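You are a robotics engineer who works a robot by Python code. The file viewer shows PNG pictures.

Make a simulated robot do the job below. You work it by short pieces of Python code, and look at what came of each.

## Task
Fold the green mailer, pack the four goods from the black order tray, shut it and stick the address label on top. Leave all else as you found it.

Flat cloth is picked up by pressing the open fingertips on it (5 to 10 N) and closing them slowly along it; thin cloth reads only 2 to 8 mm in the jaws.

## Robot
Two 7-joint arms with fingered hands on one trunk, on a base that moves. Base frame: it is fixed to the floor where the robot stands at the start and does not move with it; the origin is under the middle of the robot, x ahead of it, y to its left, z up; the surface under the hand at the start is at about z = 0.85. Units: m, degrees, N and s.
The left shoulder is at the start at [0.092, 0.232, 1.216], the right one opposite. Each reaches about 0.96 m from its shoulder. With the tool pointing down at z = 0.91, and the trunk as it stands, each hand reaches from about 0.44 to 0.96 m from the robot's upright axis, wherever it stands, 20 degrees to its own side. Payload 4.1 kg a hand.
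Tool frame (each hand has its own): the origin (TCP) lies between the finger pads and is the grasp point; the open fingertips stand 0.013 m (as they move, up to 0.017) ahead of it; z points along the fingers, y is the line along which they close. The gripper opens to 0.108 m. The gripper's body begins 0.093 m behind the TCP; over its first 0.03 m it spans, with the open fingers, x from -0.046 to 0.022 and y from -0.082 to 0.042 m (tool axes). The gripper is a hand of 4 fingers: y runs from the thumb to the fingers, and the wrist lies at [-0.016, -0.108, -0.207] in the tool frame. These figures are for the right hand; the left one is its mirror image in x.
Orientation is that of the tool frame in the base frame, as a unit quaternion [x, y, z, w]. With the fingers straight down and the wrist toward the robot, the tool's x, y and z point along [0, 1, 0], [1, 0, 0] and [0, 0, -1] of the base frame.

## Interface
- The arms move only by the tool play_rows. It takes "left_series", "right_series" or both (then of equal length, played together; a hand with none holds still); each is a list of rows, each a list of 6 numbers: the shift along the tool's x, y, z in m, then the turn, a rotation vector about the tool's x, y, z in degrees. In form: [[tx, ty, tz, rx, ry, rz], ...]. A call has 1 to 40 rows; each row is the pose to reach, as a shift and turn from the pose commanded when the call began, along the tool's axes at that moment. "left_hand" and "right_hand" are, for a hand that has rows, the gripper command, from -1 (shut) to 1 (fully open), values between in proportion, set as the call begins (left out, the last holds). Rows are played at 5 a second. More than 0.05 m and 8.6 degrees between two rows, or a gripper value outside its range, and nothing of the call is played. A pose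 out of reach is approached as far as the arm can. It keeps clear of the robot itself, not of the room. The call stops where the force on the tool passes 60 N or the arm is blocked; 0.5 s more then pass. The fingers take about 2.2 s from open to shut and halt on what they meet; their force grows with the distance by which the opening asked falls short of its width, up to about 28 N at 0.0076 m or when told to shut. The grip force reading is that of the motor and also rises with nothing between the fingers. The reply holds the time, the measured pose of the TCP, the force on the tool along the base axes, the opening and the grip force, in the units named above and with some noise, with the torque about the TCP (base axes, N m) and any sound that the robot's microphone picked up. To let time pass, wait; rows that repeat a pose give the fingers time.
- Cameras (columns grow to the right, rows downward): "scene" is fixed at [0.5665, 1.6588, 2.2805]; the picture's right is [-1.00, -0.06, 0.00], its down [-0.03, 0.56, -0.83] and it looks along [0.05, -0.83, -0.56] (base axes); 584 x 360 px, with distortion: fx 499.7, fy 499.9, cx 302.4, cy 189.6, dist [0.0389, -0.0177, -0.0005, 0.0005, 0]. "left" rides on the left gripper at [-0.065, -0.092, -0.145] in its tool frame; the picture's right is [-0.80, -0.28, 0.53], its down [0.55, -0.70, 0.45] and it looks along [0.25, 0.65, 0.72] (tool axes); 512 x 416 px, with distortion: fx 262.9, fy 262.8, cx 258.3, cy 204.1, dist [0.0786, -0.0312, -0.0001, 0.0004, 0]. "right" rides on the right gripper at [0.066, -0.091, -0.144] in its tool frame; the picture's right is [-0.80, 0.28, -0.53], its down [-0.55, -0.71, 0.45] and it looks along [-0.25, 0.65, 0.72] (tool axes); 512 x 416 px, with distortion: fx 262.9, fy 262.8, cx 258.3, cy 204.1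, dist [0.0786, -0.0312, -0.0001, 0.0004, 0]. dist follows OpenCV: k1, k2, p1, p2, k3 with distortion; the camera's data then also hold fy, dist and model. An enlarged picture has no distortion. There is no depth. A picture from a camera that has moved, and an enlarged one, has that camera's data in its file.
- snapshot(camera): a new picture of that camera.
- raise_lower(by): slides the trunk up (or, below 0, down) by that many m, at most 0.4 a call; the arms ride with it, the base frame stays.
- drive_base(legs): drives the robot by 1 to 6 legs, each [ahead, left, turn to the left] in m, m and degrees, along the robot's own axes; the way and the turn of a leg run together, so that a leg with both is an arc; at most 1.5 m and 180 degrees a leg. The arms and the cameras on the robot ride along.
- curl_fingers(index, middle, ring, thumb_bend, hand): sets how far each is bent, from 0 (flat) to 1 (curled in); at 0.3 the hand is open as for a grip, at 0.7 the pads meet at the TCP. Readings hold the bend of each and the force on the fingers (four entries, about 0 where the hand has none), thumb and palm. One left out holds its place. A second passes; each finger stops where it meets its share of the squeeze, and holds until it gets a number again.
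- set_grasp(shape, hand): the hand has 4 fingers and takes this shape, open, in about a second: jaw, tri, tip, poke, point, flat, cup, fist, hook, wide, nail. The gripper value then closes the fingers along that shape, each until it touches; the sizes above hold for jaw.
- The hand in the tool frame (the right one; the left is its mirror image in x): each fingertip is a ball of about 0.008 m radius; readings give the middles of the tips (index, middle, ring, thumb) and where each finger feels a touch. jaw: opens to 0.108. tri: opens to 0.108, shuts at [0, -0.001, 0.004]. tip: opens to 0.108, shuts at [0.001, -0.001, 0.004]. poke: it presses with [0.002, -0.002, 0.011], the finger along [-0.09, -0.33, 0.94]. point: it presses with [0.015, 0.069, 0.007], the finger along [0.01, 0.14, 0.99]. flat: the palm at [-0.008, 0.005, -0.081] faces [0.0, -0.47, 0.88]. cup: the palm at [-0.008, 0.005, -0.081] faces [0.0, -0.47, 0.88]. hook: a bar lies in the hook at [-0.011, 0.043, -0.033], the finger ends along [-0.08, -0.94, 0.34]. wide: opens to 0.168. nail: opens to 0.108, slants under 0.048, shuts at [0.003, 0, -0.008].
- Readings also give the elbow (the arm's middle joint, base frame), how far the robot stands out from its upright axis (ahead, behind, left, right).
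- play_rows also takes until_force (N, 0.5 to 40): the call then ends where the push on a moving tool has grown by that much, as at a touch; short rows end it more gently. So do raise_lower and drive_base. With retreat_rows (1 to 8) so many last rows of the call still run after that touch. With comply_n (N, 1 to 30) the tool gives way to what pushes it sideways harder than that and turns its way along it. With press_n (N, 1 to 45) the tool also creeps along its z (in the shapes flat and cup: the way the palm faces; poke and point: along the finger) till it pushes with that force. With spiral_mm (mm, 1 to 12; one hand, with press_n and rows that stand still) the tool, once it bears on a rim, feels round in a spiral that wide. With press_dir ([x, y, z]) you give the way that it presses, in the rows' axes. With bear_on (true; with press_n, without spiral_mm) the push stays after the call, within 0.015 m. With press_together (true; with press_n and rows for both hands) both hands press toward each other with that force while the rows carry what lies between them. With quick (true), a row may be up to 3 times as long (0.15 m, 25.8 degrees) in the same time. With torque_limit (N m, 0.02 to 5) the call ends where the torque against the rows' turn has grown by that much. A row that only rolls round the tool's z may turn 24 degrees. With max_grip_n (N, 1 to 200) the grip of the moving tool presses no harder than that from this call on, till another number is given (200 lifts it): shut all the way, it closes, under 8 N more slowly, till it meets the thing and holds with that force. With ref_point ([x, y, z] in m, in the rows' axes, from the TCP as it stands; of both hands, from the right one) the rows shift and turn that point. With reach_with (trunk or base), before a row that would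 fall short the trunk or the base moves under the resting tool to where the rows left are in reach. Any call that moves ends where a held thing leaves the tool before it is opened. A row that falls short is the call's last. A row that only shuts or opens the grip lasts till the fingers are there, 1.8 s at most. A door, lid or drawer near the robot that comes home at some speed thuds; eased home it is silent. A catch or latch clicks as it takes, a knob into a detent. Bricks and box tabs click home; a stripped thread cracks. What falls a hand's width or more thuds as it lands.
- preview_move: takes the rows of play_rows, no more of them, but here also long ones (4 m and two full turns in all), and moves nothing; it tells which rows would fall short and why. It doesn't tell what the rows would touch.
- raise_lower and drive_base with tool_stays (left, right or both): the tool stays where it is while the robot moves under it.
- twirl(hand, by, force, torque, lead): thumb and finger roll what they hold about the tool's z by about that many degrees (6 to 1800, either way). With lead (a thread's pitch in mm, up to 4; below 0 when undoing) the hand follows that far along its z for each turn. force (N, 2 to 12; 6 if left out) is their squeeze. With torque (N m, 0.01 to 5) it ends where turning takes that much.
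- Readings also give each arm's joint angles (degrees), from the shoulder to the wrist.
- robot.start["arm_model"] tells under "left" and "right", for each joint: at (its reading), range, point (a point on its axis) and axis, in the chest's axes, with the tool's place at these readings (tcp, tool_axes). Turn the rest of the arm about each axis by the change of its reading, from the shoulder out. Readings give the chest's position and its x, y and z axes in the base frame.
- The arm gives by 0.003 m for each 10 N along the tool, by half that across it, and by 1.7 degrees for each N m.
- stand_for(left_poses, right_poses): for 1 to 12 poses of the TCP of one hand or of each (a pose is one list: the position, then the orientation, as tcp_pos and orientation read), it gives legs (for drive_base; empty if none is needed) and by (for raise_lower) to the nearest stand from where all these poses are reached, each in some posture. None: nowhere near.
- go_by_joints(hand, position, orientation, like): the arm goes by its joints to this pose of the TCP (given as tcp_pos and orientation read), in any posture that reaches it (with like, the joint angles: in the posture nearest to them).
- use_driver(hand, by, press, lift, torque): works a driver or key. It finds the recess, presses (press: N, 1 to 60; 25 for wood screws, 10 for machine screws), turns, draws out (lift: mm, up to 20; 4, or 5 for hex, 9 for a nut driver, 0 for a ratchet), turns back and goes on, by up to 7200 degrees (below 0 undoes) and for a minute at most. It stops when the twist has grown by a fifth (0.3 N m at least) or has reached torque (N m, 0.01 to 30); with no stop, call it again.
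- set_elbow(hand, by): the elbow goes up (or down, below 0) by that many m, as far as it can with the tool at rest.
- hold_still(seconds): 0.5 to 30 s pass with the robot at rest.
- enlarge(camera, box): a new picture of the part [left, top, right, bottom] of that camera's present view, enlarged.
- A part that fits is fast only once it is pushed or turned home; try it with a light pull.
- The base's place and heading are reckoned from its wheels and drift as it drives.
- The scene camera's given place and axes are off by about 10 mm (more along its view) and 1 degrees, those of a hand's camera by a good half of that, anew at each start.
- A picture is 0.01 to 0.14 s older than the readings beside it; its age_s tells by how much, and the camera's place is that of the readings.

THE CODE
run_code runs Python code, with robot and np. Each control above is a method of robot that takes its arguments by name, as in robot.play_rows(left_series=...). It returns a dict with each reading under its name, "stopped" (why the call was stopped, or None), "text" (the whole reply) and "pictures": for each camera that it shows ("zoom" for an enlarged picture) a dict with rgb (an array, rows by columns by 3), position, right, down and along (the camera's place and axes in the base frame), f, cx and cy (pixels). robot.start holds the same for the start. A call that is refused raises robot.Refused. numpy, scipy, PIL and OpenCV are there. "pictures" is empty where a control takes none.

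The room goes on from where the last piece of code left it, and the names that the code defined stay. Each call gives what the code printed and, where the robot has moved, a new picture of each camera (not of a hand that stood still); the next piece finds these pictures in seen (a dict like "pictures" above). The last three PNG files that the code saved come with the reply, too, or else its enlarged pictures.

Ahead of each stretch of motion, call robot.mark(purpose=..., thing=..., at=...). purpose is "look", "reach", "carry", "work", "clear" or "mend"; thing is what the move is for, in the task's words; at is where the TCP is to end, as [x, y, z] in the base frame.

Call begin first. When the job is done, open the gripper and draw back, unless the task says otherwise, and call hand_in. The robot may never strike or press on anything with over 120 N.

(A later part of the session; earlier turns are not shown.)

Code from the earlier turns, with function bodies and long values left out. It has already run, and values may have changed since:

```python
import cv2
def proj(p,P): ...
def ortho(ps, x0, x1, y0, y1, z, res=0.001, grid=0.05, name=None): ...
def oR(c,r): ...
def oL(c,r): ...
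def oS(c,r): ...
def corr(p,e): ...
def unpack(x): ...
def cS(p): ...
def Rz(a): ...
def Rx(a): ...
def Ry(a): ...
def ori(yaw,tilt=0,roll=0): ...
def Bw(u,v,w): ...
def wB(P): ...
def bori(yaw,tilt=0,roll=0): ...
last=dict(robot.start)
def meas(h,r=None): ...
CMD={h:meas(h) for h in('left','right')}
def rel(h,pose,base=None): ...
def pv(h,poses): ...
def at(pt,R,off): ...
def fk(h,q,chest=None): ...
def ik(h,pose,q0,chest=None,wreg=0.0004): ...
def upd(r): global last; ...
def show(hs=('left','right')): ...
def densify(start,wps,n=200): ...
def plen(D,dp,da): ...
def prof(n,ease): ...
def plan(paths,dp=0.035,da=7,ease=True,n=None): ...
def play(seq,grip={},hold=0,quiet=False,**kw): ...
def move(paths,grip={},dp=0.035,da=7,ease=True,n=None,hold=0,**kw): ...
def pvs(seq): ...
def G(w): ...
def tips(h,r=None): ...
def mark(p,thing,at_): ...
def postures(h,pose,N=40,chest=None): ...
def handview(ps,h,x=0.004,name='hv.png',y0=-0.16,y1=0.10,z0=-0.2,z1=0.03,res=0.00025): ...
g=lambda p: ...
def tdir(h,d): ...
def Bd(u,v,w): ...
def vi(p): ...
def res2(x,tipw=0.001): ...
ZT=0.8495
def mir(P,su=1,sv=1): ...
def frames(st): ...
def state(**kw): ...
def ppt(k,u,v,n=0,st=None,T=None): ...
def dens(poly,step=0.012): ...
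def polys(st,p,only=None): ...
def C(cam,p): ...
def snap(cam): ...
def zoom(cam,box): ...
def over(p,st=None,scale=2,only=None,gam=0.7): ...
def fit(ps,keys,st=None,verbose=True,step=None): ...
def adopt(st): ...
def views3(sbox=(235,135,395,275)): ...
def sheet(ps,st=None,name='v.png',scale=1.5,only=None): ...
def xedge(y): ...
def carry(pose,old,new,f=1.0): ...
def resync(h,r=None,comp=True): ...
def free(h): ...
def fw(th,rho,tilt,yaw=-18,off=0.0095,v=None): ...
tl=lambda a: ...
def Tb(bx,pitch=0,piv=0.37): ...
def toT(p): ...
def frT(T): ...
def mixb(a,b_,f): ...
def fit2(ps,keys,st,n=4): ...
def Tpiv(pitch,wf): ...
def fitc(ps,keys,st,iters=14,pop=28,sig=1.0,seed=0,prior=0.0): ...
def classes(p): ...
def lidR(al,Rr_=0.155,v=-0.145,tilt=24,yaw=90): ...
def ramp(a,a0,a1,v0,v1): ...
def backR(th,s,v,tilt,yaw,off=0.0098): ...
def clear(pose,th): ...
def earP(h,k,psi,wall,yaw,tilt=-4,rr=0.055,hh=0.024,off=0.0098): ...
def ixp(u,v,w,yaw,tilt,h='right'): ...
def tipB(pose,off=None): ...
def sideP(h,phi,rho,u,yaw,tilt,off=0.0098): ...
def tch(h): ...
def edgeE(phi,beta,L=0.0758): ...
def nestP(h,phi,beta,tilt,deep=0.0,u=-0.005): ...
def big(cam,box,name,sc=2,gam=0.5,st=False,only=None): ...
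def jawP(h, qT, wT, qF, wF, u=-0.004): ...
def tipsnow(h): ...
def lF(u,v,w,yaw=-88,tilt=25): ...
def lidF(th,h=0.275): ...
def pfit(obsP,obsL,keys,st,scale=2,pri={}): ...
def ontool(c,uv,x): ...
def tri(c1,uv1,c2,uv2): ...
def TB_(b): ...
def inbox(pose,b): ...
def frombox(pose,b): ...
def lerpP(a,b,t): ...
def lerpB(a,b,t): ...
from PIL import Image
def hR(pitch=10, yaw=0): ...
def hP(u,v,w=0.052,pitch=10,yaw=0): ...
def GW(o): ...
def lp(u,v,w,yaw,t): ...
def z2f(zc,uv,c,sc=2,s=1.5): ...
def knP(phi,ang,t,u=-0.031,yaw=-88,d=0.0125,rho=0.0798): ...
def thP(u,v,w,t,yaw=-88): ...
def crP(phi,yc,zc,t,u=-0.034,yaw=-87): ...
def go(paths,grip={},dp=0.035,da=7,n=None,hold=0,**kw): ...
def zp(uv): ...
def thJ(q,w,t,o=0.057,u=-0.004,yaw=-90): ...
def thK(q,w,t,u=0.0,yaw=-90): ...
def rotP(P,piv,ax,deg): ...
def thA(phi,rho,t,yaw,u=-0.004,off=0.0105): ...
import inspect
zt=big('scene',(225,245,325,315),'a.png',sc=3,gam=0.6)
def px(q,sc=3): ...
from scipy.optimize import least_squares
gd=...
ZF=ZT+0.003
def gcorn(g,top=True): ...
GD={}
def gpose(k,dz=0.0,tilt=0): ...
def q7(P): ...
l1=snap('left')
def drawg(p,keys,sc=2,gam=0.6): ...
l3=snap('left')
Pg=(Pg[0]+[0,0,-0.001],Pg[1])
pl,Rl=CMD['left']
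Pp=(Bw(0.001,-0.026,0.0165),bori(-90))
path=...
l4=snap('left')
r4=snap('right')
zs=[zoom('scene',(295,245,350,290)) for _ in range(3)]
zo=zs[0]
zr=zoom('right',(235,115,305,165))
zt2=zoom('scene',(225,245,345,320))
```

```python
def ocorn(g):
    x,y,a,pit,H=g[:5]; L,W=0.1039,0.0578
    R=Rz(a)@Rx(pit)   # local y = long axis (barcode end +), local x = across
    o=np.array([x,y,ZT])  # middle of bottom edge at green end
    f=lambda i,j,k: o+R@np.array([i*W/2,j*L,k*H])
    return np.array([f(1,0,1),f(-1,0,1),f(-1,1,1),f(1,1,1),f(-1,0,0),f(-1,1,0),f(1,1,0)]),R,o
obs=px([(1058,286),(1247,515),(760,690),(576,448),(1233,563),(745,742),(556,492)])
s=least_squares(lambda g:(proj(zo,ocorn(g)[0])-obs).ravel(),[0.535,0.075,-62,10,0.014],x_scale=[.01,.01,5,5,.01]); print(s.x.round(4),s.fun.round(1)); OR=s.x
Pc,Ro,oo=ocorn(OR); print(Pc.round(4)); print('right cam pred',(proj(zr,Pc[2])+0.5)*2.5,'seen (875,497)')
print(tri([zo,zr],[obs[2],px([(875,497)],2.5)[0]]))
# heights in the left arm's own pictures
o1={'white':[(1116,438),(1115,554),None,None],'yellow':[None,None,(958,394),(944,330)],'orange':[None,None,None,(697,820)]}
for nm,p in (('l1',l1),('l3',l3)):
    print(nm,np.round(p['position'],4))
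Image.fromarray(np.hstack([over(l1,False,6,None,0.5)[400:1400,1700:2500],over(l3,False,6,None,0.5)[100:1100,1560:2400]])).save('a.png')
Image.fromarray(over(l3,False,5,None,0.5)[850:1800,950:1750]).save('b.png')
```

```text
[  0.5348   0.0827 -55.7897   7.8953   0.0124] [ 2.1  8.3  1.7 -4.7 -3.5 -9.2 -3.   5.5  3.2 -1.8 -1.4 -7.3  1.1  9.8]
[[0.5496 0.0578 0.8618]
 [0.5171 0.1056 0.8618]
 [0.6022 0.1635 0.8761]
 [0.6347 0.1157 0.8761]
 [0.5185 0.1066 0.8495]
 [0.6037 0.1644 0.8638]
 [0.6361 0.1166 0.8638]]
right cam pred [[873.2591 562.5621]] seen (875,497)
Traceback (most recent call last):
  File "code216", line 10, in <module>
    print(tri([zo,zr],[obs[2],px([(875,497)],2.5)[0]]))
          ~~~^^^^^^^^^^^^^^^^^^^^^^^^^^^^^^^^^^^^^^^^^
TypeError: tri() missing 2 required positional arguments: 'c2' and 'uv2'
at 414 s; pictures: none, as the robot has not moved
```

```python
def ocorn(g):
    x,y,z,a,pit,rol,H=g; L,W=0.1039,0.0578
    R=Rz(a)@Rx(pit)@Ry(rol)
    o=np.array([x,y,z])
    f=lambda i,j,k: o+R@np.array([i*W/2,j*L/2,k*H/2])
    return np.array([f(1,-1,1),f(-1,-1,1),f(-1,1,1),f(1,1,1),f(-1,-1,-1),f(-1,1,-1),f(1,1,-1),f(1,-1,-1)]),R,o
def res(g):
    P=ocorn(g)[0]
    return np.r_[(proj(zo,P[:7])-obs).ravel(),(P[:,2].min()-ZT)*2000]
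s=least_squares(res,[0.575,0.11,0.865,-62,10,0,0.014],x_scale=[.01,.01,.01,5,5,5,.01]); print(s.x.round(4),s.fun.round(1)); OR=s.x
Pc,Ro,oo=ocorn(OR); print(Pc.round(4)); print('right cam pred',(proj(zr,Pc[2])+0.5)*2.5,'seen (875,497)')
print(tri(zo,obs[2],zr,px([(875,497)],2.5)[0]))
Image.fromarray(np.hstack([over(l1,False,6,None,0.5)[400:1400,1700:2500],over(l3,False,6,None,0.5)[100:1100,1560:2400]])).save('a.png')
Image.fromarray(over(l3,False,5,None,0.5)[850:1800,950:1750]).save('b.png')
```

```text
[  0.5768   0.1162   0.8686 -53.1452   8.4356 -11.2572   0.012 ] [ 0.4 -0.8  0.1  0.6  0.1  0.2 -0.3  0.1 -1.1  0.1 -0.4 -1.4  1.2  1.2  0.1]
[[0.5507 0.0626 0.8724]
 [0.518  0.1089 0.8612]
 [0.6002 0.1706 0.8764]
 [0.6329 0.1242 0.8876]
 [0.5208 0.1081 0.8495]
 [0.603  0.1697 0.8648]
 [0.6357 0.1234 0.8759]
 [0.5535 0.0617 0.8607]]
right cam pred [[867.8293 535.2048]] seen (875,497)
(array([0.5992, 0.1751, 0.8805]), np.float64(0.0019382253759760964))
at 414 s; pictures: a.png, b.png
```

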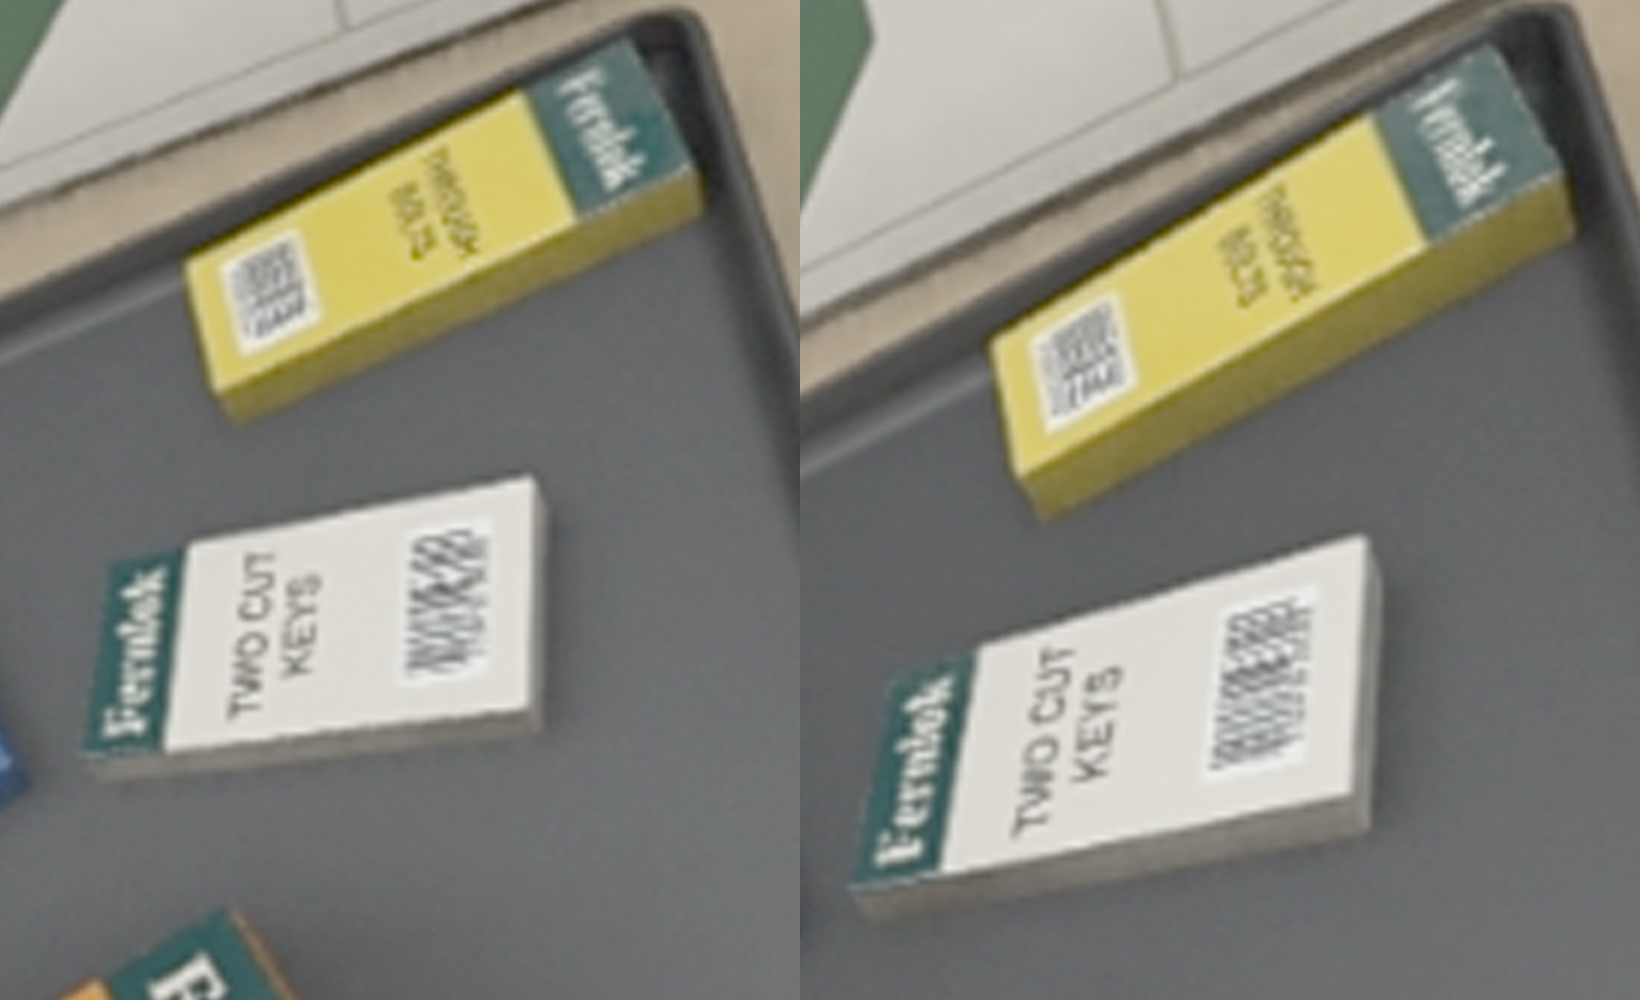

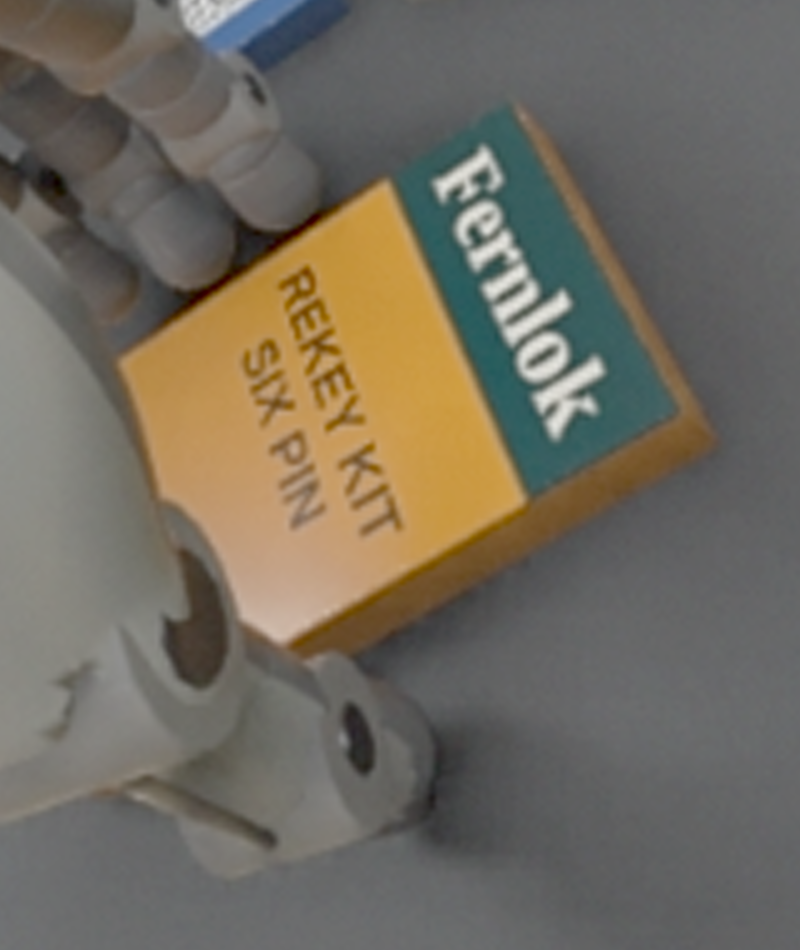

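```python
def c1(q): return px(np.array(q)+[1700,400],6)
def c3(q): return px(np.array(q)+[760,100],6)
O={'yellow':[(l1,c1,[(628,40),(695,165),(217,390),(186,258)],{1:(704,212),2:(238,422)}),(l3,c3,[(1490,45),(1564,172),(1025,477),(990,345)],{1:(1576,232),2:(1047,520)})],
'white':[(l1,c1,[(533,476),(526,707),(84,752),(113,560)],{1:(542,733),2:(100,780),0:(548,505)}),(l3,c3,[(1366,537),(1350,793),(849,886),(893,660)],{1:(1367,830),2:(872,920),0:(1382,572)})]}
for k in O:
    def res(g):
        r=[]
        gg=g[:6]; dz=np.array([0,0,g[6]])
        for p,cf,tp,bt in O[k]:
            r.append((proj(p,gcorn(gg)+dz)-cf(tp)).ravel())
            for i,q in bt.items(): r.append((proj(p,gcorn(gg,False)[i]+dz)-cf([q])).ravel())
        r.append((g[3:5]-GD[k][3:5])*1000)
        return np.concatenate(r)
    s=least_squares(res,np.r_[GD[k],0],x_scale=[.01,.01,5,.01,.01,.01,.01]); print(k,s.x.round(4),np.abs(s.fun).max().round(2),'floor',round(ZF+s.x[6],4))
    O[k+'_fit']=s.x if False else O[k]
    globals()['fit_'+k]=s.x
    if k=='white': break
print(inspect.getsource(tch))
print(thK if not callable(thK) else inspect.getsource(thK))
```

```text
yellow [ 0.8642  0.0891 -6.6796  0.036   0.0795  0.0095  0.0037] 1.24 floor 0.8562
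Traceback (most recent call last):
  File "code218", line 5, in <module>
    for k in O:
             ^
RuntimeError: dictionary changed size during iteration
at 414 s; pictures: none, as the robot has not moved
```

```python
for k in ('white',):
    s=least_squares(res,np.r_[GD[k],0],x_scale=[.01,.01,5,.01,.01,.01,.01]); print(k,s.x.round(4),np.abs(s.fun).max().round(2),'floor',round(ZF+s.x[6],4))
    fit_white=s.x
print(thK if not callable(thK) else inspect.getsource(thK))
# where do the tip middles project in the close picture?
P3=np.array([[-0.0095, 0.0422, 0.0037], [0.0104, 0.0441, 0.0046], [0.0276, 0.0451, -0.001], [0.0055, -0.0455, 0.003]])
zl=zoom('left',(190,170,310,300))
im=over(zl,False,2.5,None,0.4)
for q in proj(zl,tips('left')): cv2.circle(im,(int((q[0]+.5)*2.5),int((q[1]+.5)*2.5)),4,(255,0,255),-1)
Image.fromarray(im).save('a.png')
zr=zoom('right',(240,155,310,215)); im=over(zr,False,2.5,None,0.4)
for q in proj(zr,tips('left')): cv2.circle(im,(int((q[0]+.5)*2.5),int((q[1]+.5)*2.5)),4,(255,0,255),-1)
Image.fromarray(im).save('b.png')
```

```text
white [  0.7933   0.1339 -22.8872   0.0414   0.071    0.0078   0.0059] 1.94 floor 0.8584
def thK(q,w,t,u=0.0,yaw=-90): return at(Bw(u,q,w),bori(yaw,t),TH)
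at 414 s; pictures: a.png, b.png
```

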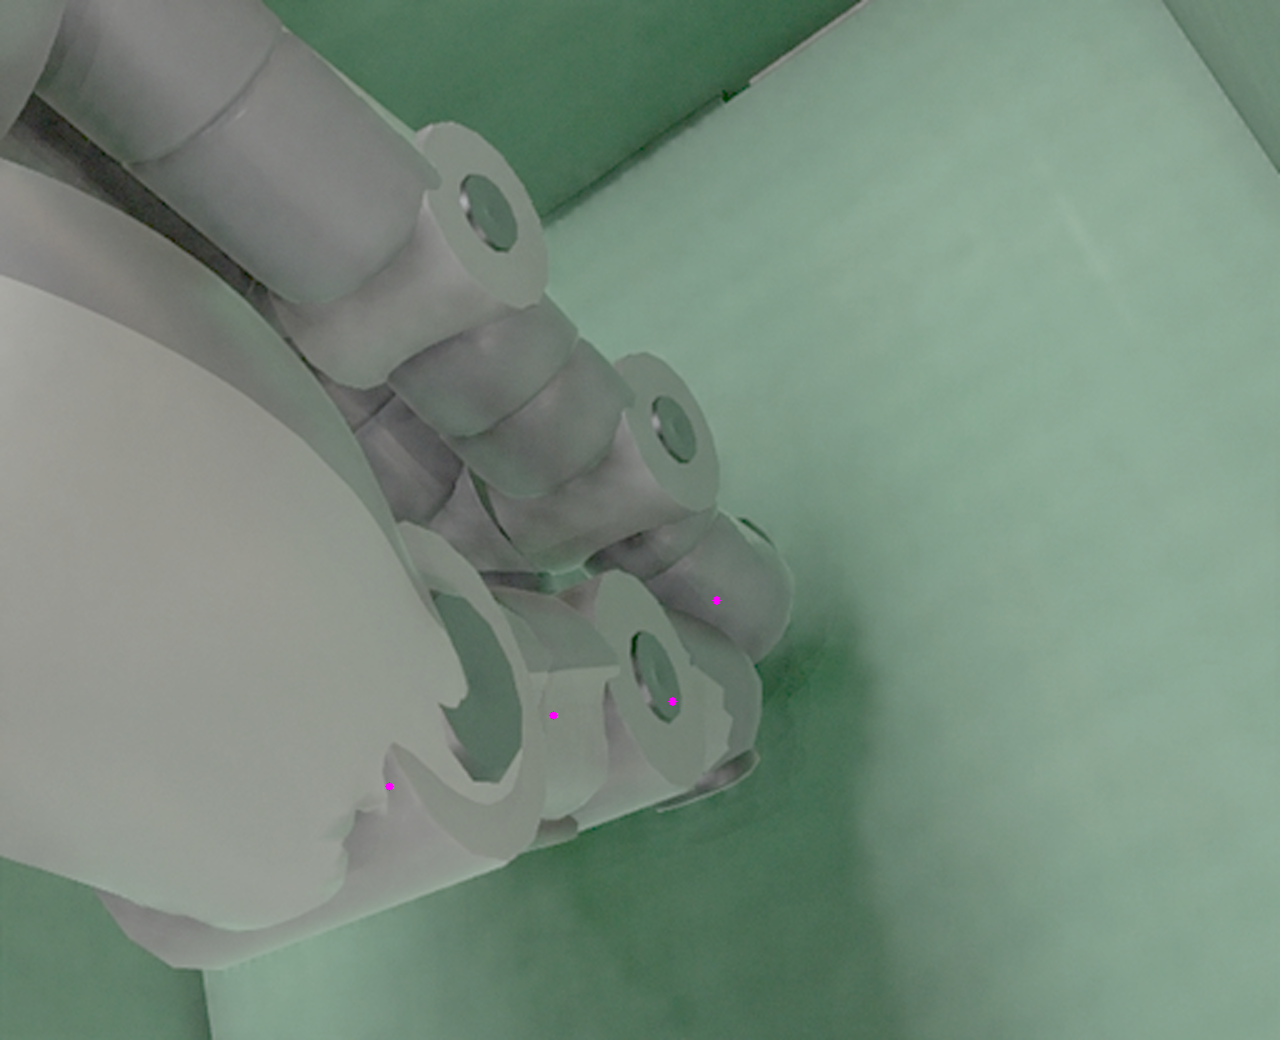

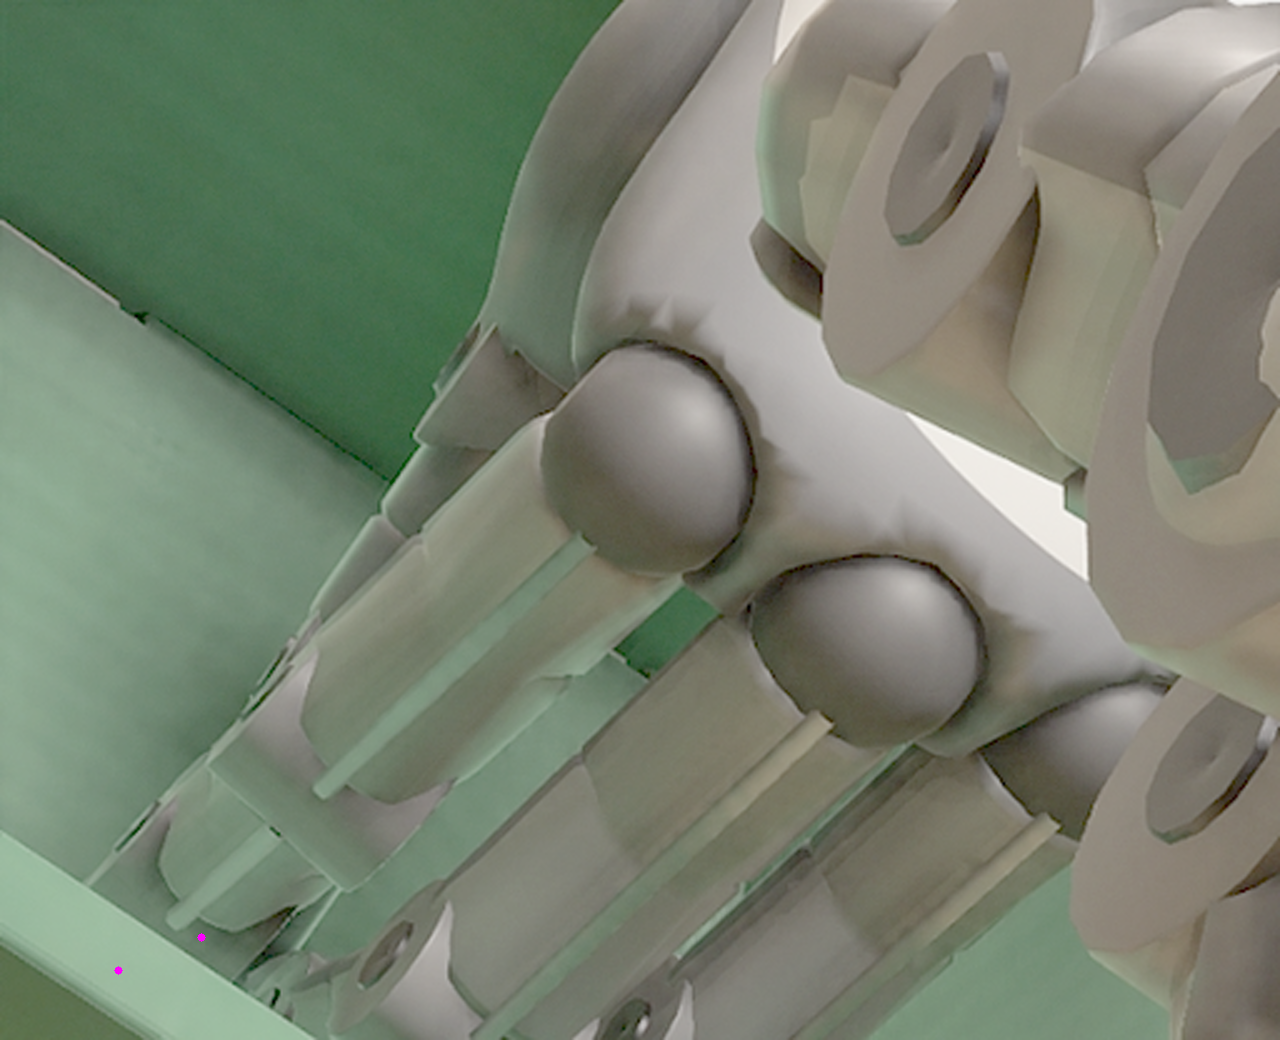

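```python
Pc,Ro,oo=ocorn(OR)
Rg=np.c_[Ro[:,1],Ro[:,0],-Ro[:,2]]
Pg=at(oo+np.array([0,0.002,0.002]),Rg,[0.008,-0.001,0.0035])
Ph=(Pg[0]-Rg[:,2]*0.04,Rg)
path=[(Bw(0.0,-0.024,0.095),bori(-90)),(Bw(0,0.02,0.118),bori(-90)),(Bw(-0.002,0.17,0.115),bori(-72)),Ph]
print(pvs(plan({'left':path+[Pg]},0.04,7.5)))
mark('mend','orange rekey kit that slipped onto the tray rim',Ph[0])
r=move({'left':path},{'left':G(0.078)},dp=0.04,da=7.5)
l5=snap('left'); im=over(l5,False,3,None,0.6)
def drawo(im,p,g,sc):
    P=ocorn(g)[0]
    for idx in ([0,1,2,3],[7,4,5,6]):
        q=proj(p,P[idx]); cv2.polylines(im,[np.round(((q+0.5)*sc-0.5)*16).astype(np.int32)],True,(255,60,255) if idx[0]==0 else (60,255,255),1,cv2.LINE_AA,4)
drawo(im,l5,OR,3); Image.fromarray(im).save('a.png')
```

```text
['every row is in reach']
t 416.7 stopped: None
left B [-0.0029  0.2787  0.0635] err [ 1.1247 -1.9491  1.2085] F [0.5, -0.8, -1.3] M [0.03, -0.01, 0.02] w 0.0754 ff [0.0, 0.1, 0.0, 0.0, 0.0, 0.1]
["left joints allow a turn about the tool's z of: [270.0, -120.0]"]
at 417 s; pictures: scene, left, a.png
```

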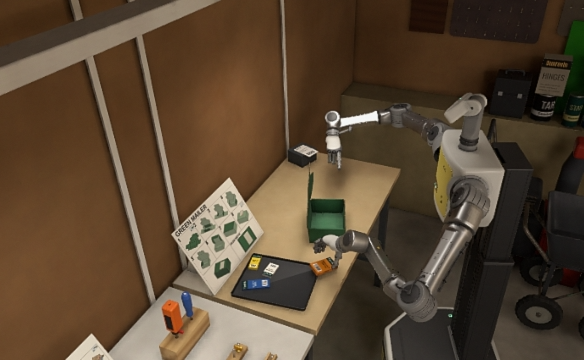

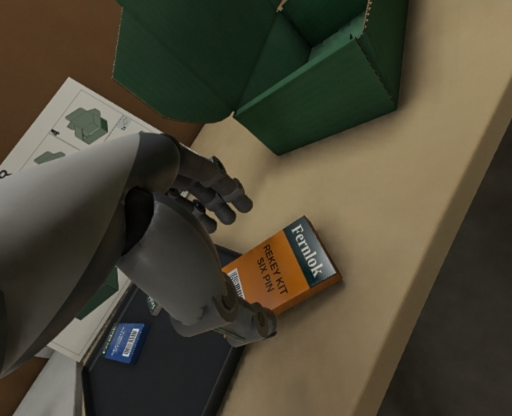

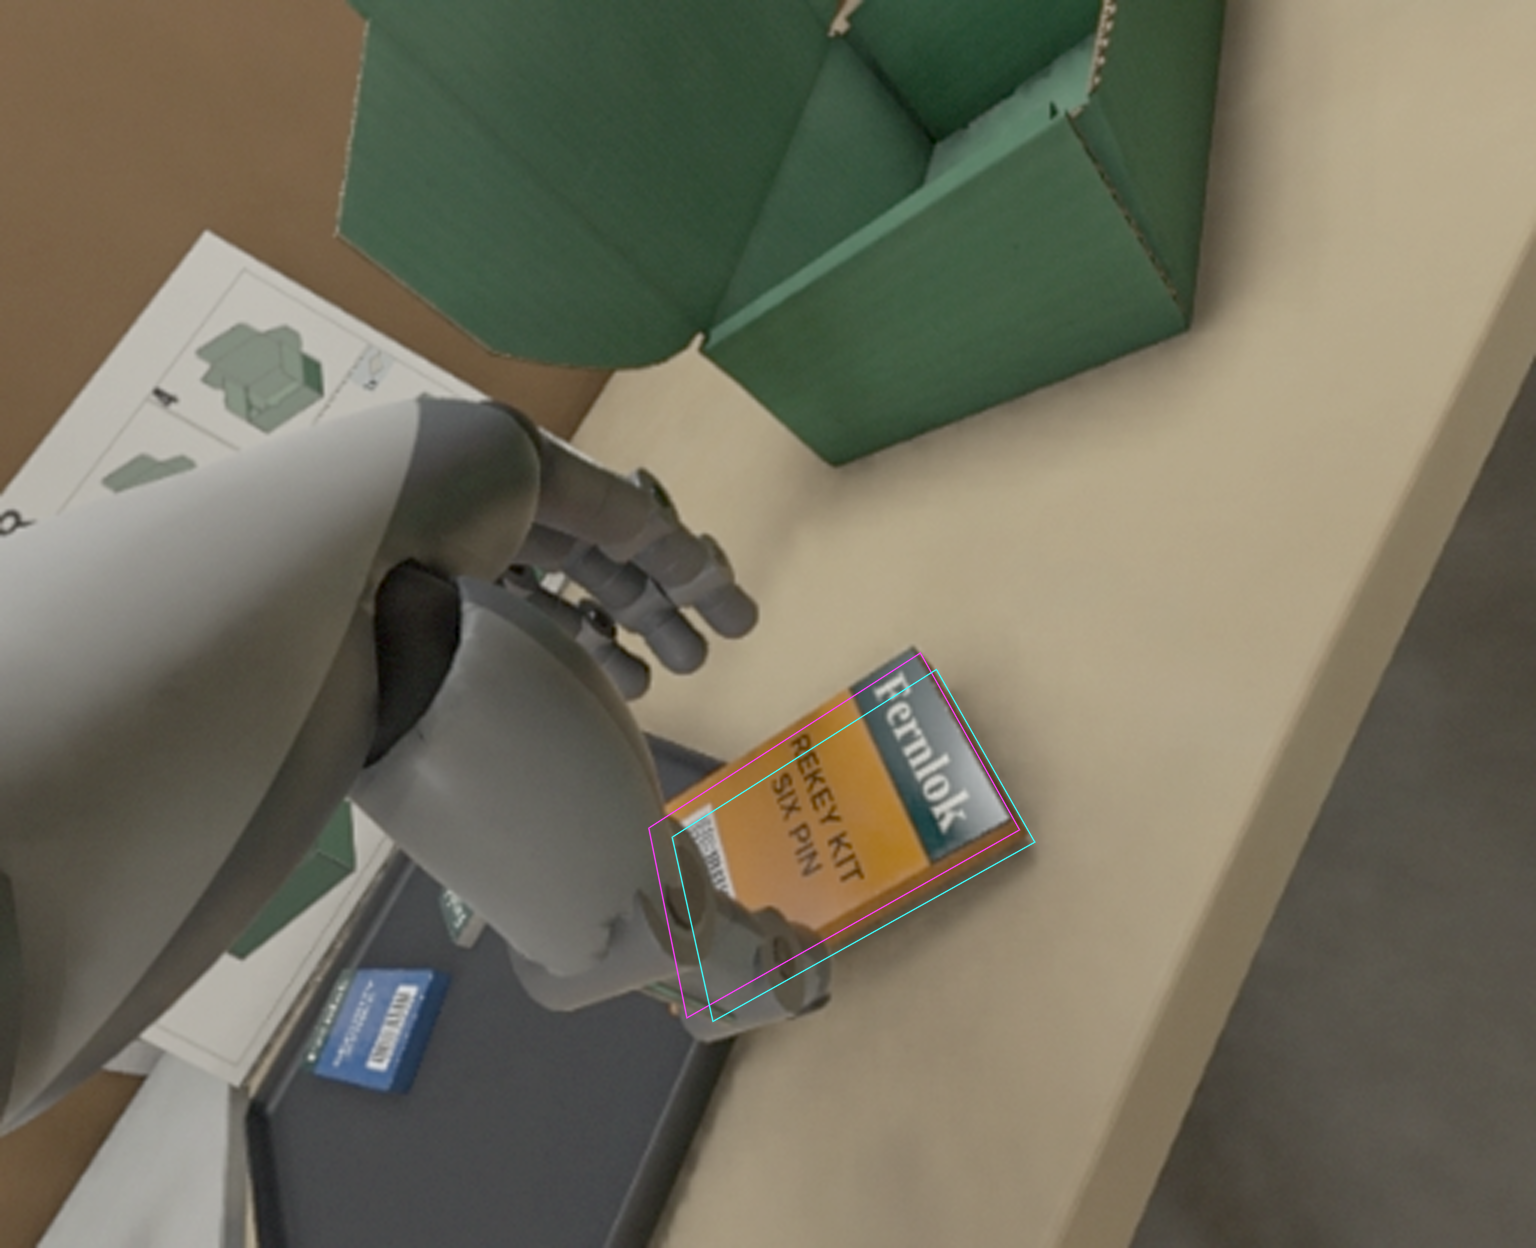

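```python
Pg2=(Pg[0]+Rg[:,2]*0.002,Rg)
mark('mend','orange rekey kit that slipped onto the tray rim',Pg2[0])
r=move({'left':[(Pg2[0]-Rg[:,2]*0.012,Rg)]},dp=0.02)
r=play({'left':[(Pg2[0]-Rg[:,2]*d,Rg) for d in (0.008,0.004,0.0)]},until_force=2.0)
print(tips('left').round(4))
if max(last['left_finger forces'])<2.5:
    r=play({'left':[CMD['left']]},{'left':-1},hold=4,max_grip_n=7)
    print(last['left_fingertips'],last.get('left_touch'),last['left_finger_force'],meas('left')[0])
g0=zoom('left',(190,150,370,330)); Image.fromarray(over(g0,False,2.5,None,0.5)).save('a.png'); P_g0=meas('left')
```

```text
t 417.6 stopped: None
left B [0.0034 0.2776 0.0337] err [ 0.4583 -0.9519  0.513 ] F [0.0, -0.6, -0.6] M [-0.03, 0.0, 0.03] w 0.0754 ff [0.0, 0.0, 0.1, 0.0, 0.1, 0.1]
["left joints allow a turn about the tool's z of: [270.0, -130.0]"]
t 418.5 stopped: None
left B [0.0062 0.2775 0.0215] err [ 0.4718 -0.2131 -0.0452] F [-1.3, -0.1, 0.0] M [0.02, -0.02, 0.0] w 0.0754 ff [0.0, 0.0, 0.1, 0.0, 0.3, 0.0]
["left joints allow a turn about the tool's z of: [40.0, -130.0]"]
[[0.5916 0.0686 0.8749]
 [0.6056 0.0802 0.8775]
 [0.6198 0.0914 0.8838]
 [0.5493 0.1521 0.8606]]
t 420.6 stopped: None
left B [0.006  0.2777 0.0218] err [ 0.2718 -0.0131  0.2548] F [-0.4, 0.0, 0.5] M [0.04, 0.03, 0.05] w 0.0532 ff [3.9, 1.7, 1.4, 0.0, 6.9, 0.0]
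["left joints allow a turn about the tool's z of: [40.0, -130.0]"]
[[-0.0082, 0.0337, 0.0037], [0.0101, 0.0341, 0.0042], [0.0283, 0.033, 0.0], [0.0037, -0.0359, 0.0036]] [[-0.0087, 0.028, 0.0039], [0.0101, 0.0281, 0.0043], [0.0279, 0.027, -0.0002], [0.0041, -0.0295, 0.003]] 7.1 [0.571  0.1127 0.8713]
at 421 s; pictures: scene, left, a.png
```

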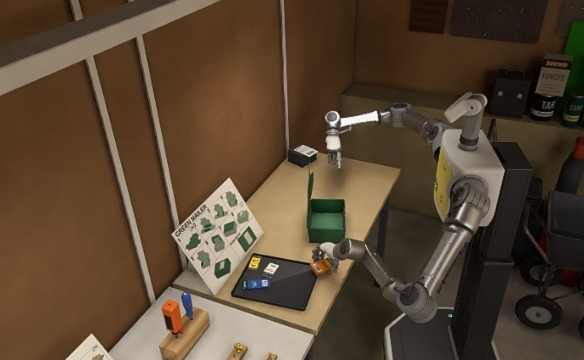

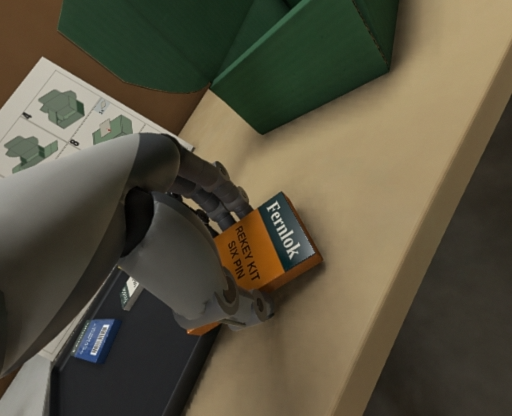

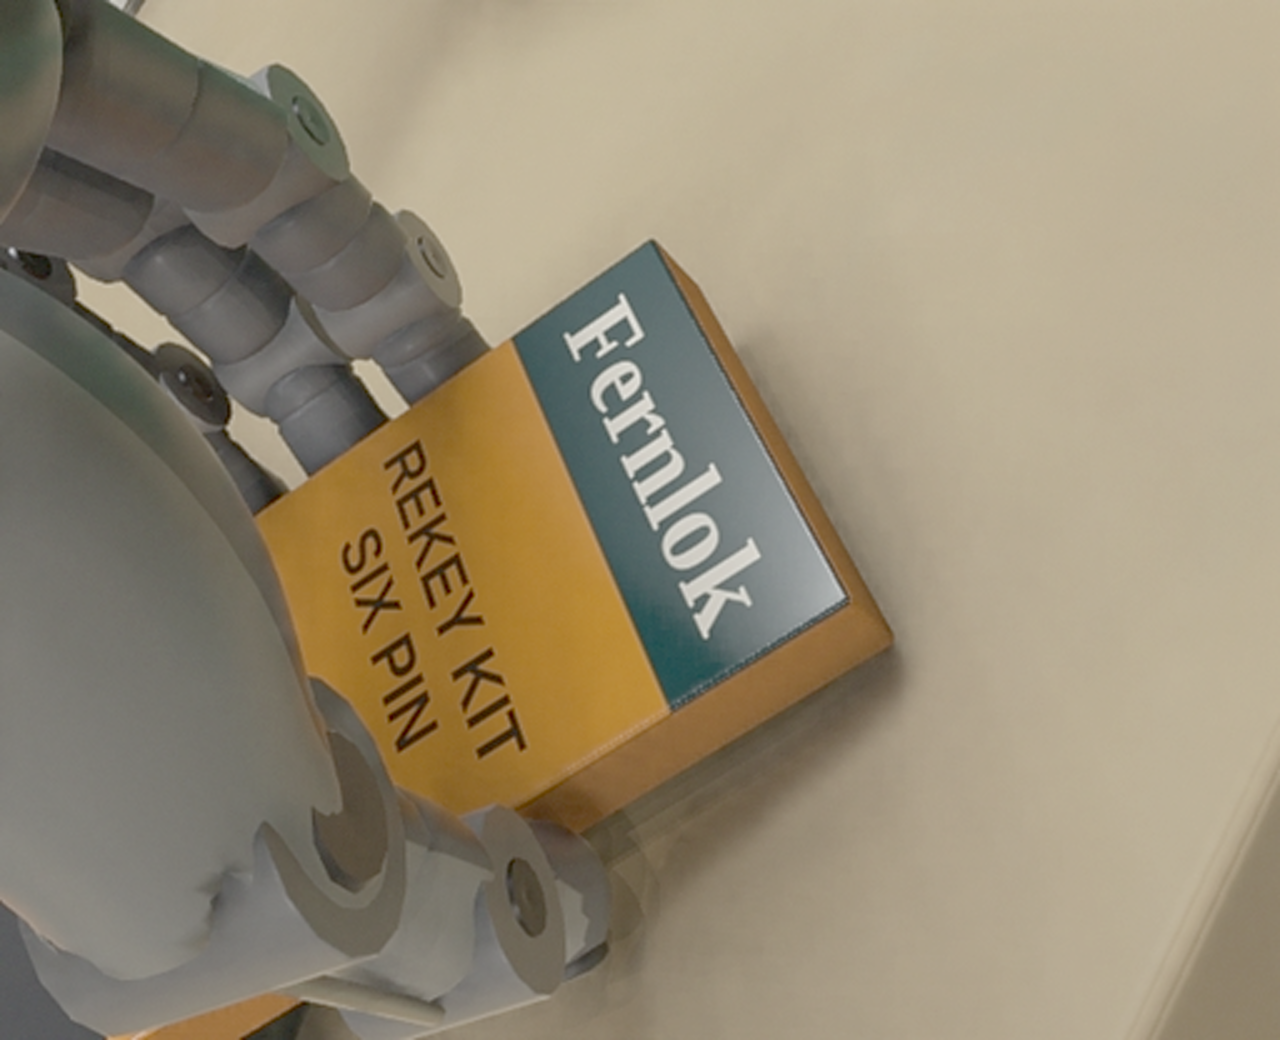

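```python
pl,Rl=CMD['left']
mark('carry','orange rekey kit into the mailer',Pp[0])
r=move({'left':[(pl+[0,0,0.014],Rl),(pl+[-0.004,-0.012,0.04],ori(-62,0,0))]},dp=0.015,da=5)
print(last['left_fingertips'],last.get('left_touch'),last['left_finger_force'])
g1=zoom('left',(190,150,370,330))
a=over(g0,False,2.5,None,0.5); b=over(g1,False,2.5,None,0.5)
Image.fromarray(((a.astype(int)+b)//2).astype(np.uint8)).save('a.png')
```

```text
t 422.3 stopped: None
left B [0.0019 0.2657 0.0633] err [ 0.1718 -0.0131  1.7548] F [-0.3, 0.0, -0.3] M [0.03, -0.04, -0.01] w 0.0532 ff [3.8, 1.7, 1.4, 0.0, 6.8, 0.0]
["left joints allow a turn about the tool's z of: [200.0, -90.0]"]
[[-0.0088, 0.0324, 0.0042], [0.0101, 0.0341, 0.0042], [0.0283, 0.033, 0.0], [0.0037, -0.0359, 0.0036]] [[-0.0085, 0.0279, 0.0043], [0.0088, 0.028, 0.0041], [0.0279, 0.0279, 0.0002], [0.0035, -0.0306, 0.0029]] 6.7
at 422 s; pictures: scene, left, a.png
```

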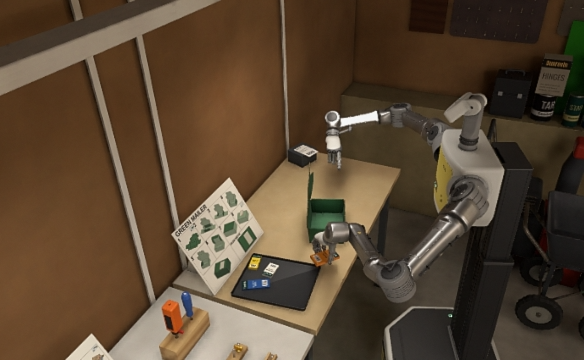

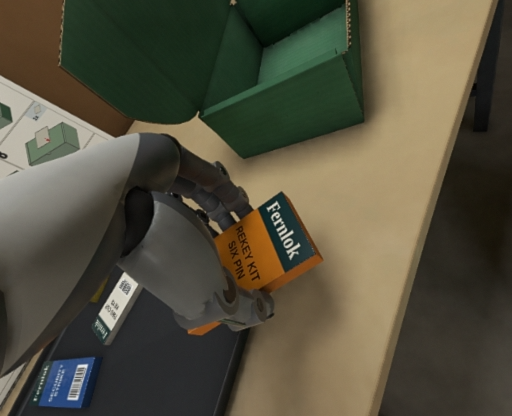

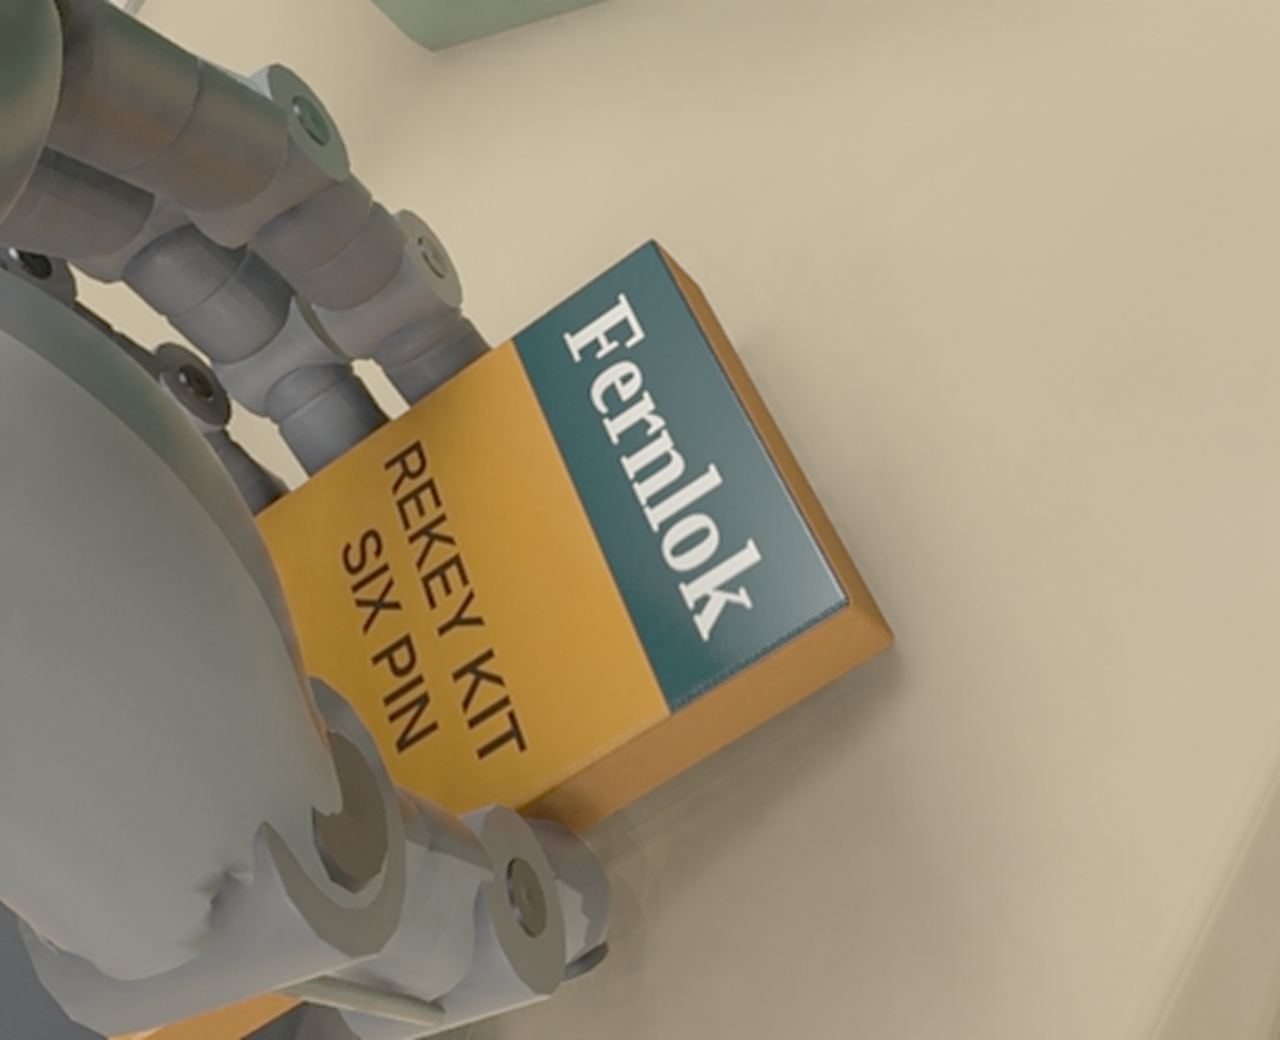

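```python
Pp=(Bw(-0.004,-0.026,0.0165),bori(-90))
path=[(Bw(-0.004,0.205,0.108),bori(-82)),(Bw(-0.004,0.15,0.116),bori(-90)),(Bw(-0.004,0.01,0.114),bori(-90)),(Bw(-0.004,-0.024,0.092),bori(-90)),(Pp[0]+[0,0,0.011],Pp[1])]
r=move({'left':path},dp=0.035,da=7)
if not r['stopped']:
    r=play({'left':[(Pp[0]+[0,0,d],Pp[1]) for d in (0.006,0.002,0.0,-0.002)]},until_force=2.0)
    print(tips('left').round(4),last['left_finger_force'])
g2=zoom('left',(190,150,370,330)); Image.fromarray(over(g2,False,2,None,0.4)).save('a.png')
```

```text
t 425.6 stopped: None
left B [-0.003  -0.0269  0.0283] err [ 1.  -0.9  0.8] F [-0.3, 0.1, 0.1] M [-0.01, 0.05, 0.03] w 0.0536 ff [3.7, 1.7, 1.4, 0.0, 6.6, 0.0]
["left joints allow a turn about the tool's z of: [60.0, -120.0]"]
t 427.1 stopped: stopped in row 4 (left hand): the force on the tool changed by as much as was asked; the commanded pose now lies on the row's line, as far along as the tool got
left B [-0.0031 -0.0256  0.0166] err [0. 0. 0.] F [-0.5, 0.6, -0.3] M [-0.03, 0.04, -0.02] w 0.0532 ff [4.0, 2.4, 1.3, 0.1, 6.4, 0.0]
["left joints allow a turn about the tool's z of: [60.0, -120.0]", "stopped in row 4 (left hand): the force on the tool changed by as much as was asked; the commanded pose now lies on the row's line, as far along as the tool got"]
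[[ 0.5523 -0.2248  0.8619]
 [ 0.5721 -0.2247  0.8619]
 [ 0.5893 -0.2242  0.8658]
 [ 0.5659 -0.1542  0.8634]] 6.9
at 427 s; pictures: scene, left, a.png
```

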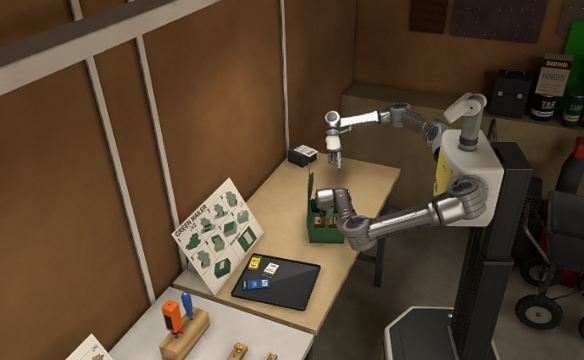

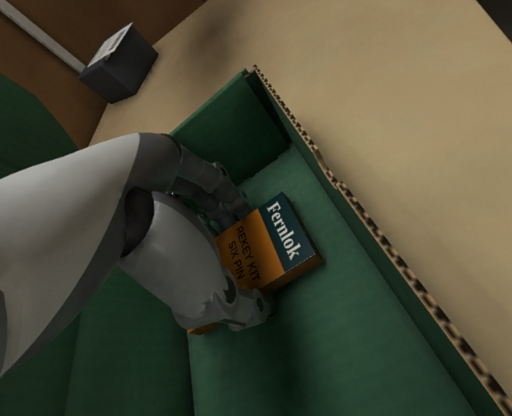

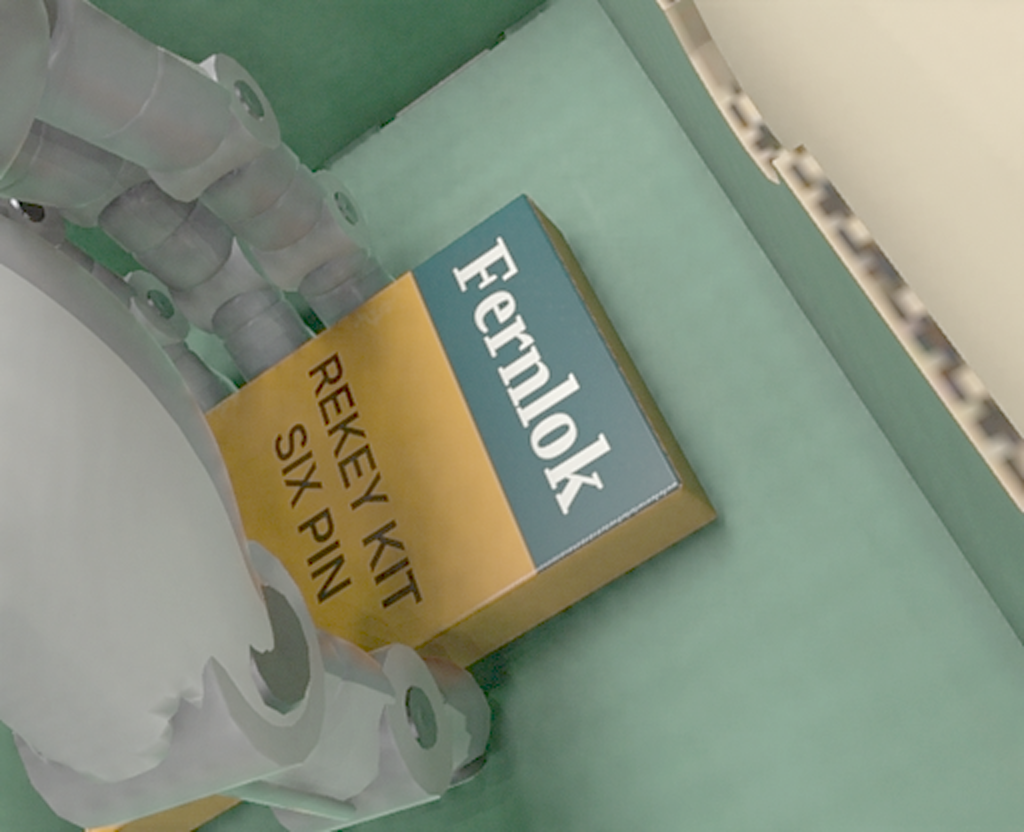

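```python
ZF=0.8552
# re-fit the scene measures on the true tray floor
for k,(tp,bt) in gd.items():
    def res(g):
        r=[(proj(zt,gcorn(g))-px(tp)).ravel()]
        for i,q in bt.items(): r.append((proj(zt,gcorn(g,False)[i])-px([q])).ravel())
        return np.concatenate(r)
    s=least_squares(res,GD[k],x_scale=[.01,.01,5,.01,.01,.01]); GD[k]=s.x; print(k,np.round(s.x,4))
x,y,a,L,W,H=GD['blue']
Rb=ori(a); Pb=at([x,y-0.001,ZF+0.008],Rb,[0.001,0,0.0035]); Pbh=(Pb[0]+[-0.004,0,0.05],Rb)
pl,Rl=CMD['left']
seqL=[(pl+[0,0,dz],Rl) for dz in (0.0,0.001,0.004)]
sv=dict(CMD); CMD['left']=seqL[-1]
seqL+=plan({'left':[(Bw(-0.004,-0.024,0.09),bori(-90)),(Bw(-0.004,0.02,0.117),bori(-90)),(Bw(-0.002,0.15,0.122),bori(-85)),(np.array([0.60,0.10,0.965]),ori(-55)),(Pbh[0]+[-0.03,-0.012,0.018],ori(a-6)),Pbh]},0.04,7.5)['left']
CMD['left']=sv['left']
print(len(seqL),pvs({'left':seqL+[Pb]}))
mark('reach','blue security strike in the order tray',Pbh[0])
r=play({'left':seqL},{'left':G(0.066)})
if not r['stopped']:
    r=upd(robot.set_grasp(shape='wide',hand='left')); print(last['left_fingertips'],last['left_grip_width'])
l6=snap('left'); Image.fromarray(drawg(l6,['blue','white','yellow'],3)).save('a.png')
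big('scene',(295,185,360,250),'b.png',sc=2,gam=0.5);
```

```text
yellow [ 0.8643  0.0921 -6.8274  0.0361  0.0801  0.0096]
white [  0.7946   0.1367 -21.8671   0.0416   0.0728   0.0076]
blue [0.8453 0.2219 9.2443 0.11   0.0438 0.0096]
orange [ 0.7105  0.2092 10.0308  0.0577  0.1037  0.0141]
24 ['every row is in reach']
t 433.2 stopped: None
left B [0.2791 0.3829 0.0658] err [ 2.6019 -2.0429 -1.4   ] F [0.3, 0.2, 0.9] M [0.02, 0.02, -0.01] w 0.068 ff [0.0, 0.1, 0.1, 0.1, 0.1, 0.0]
["left joints allow a turn about the tool's z of: [60.0, -60.0]"]
[[-0.0086, 0.0914, -0.0181], [0.0095, 0.0872, -0.0152], [0.0276, 0.0867, -0.018], [0.0096, -0.0885, -0.0156]] 0.1652
at 434 s; pictures: scene, left, a.png, b.png
```

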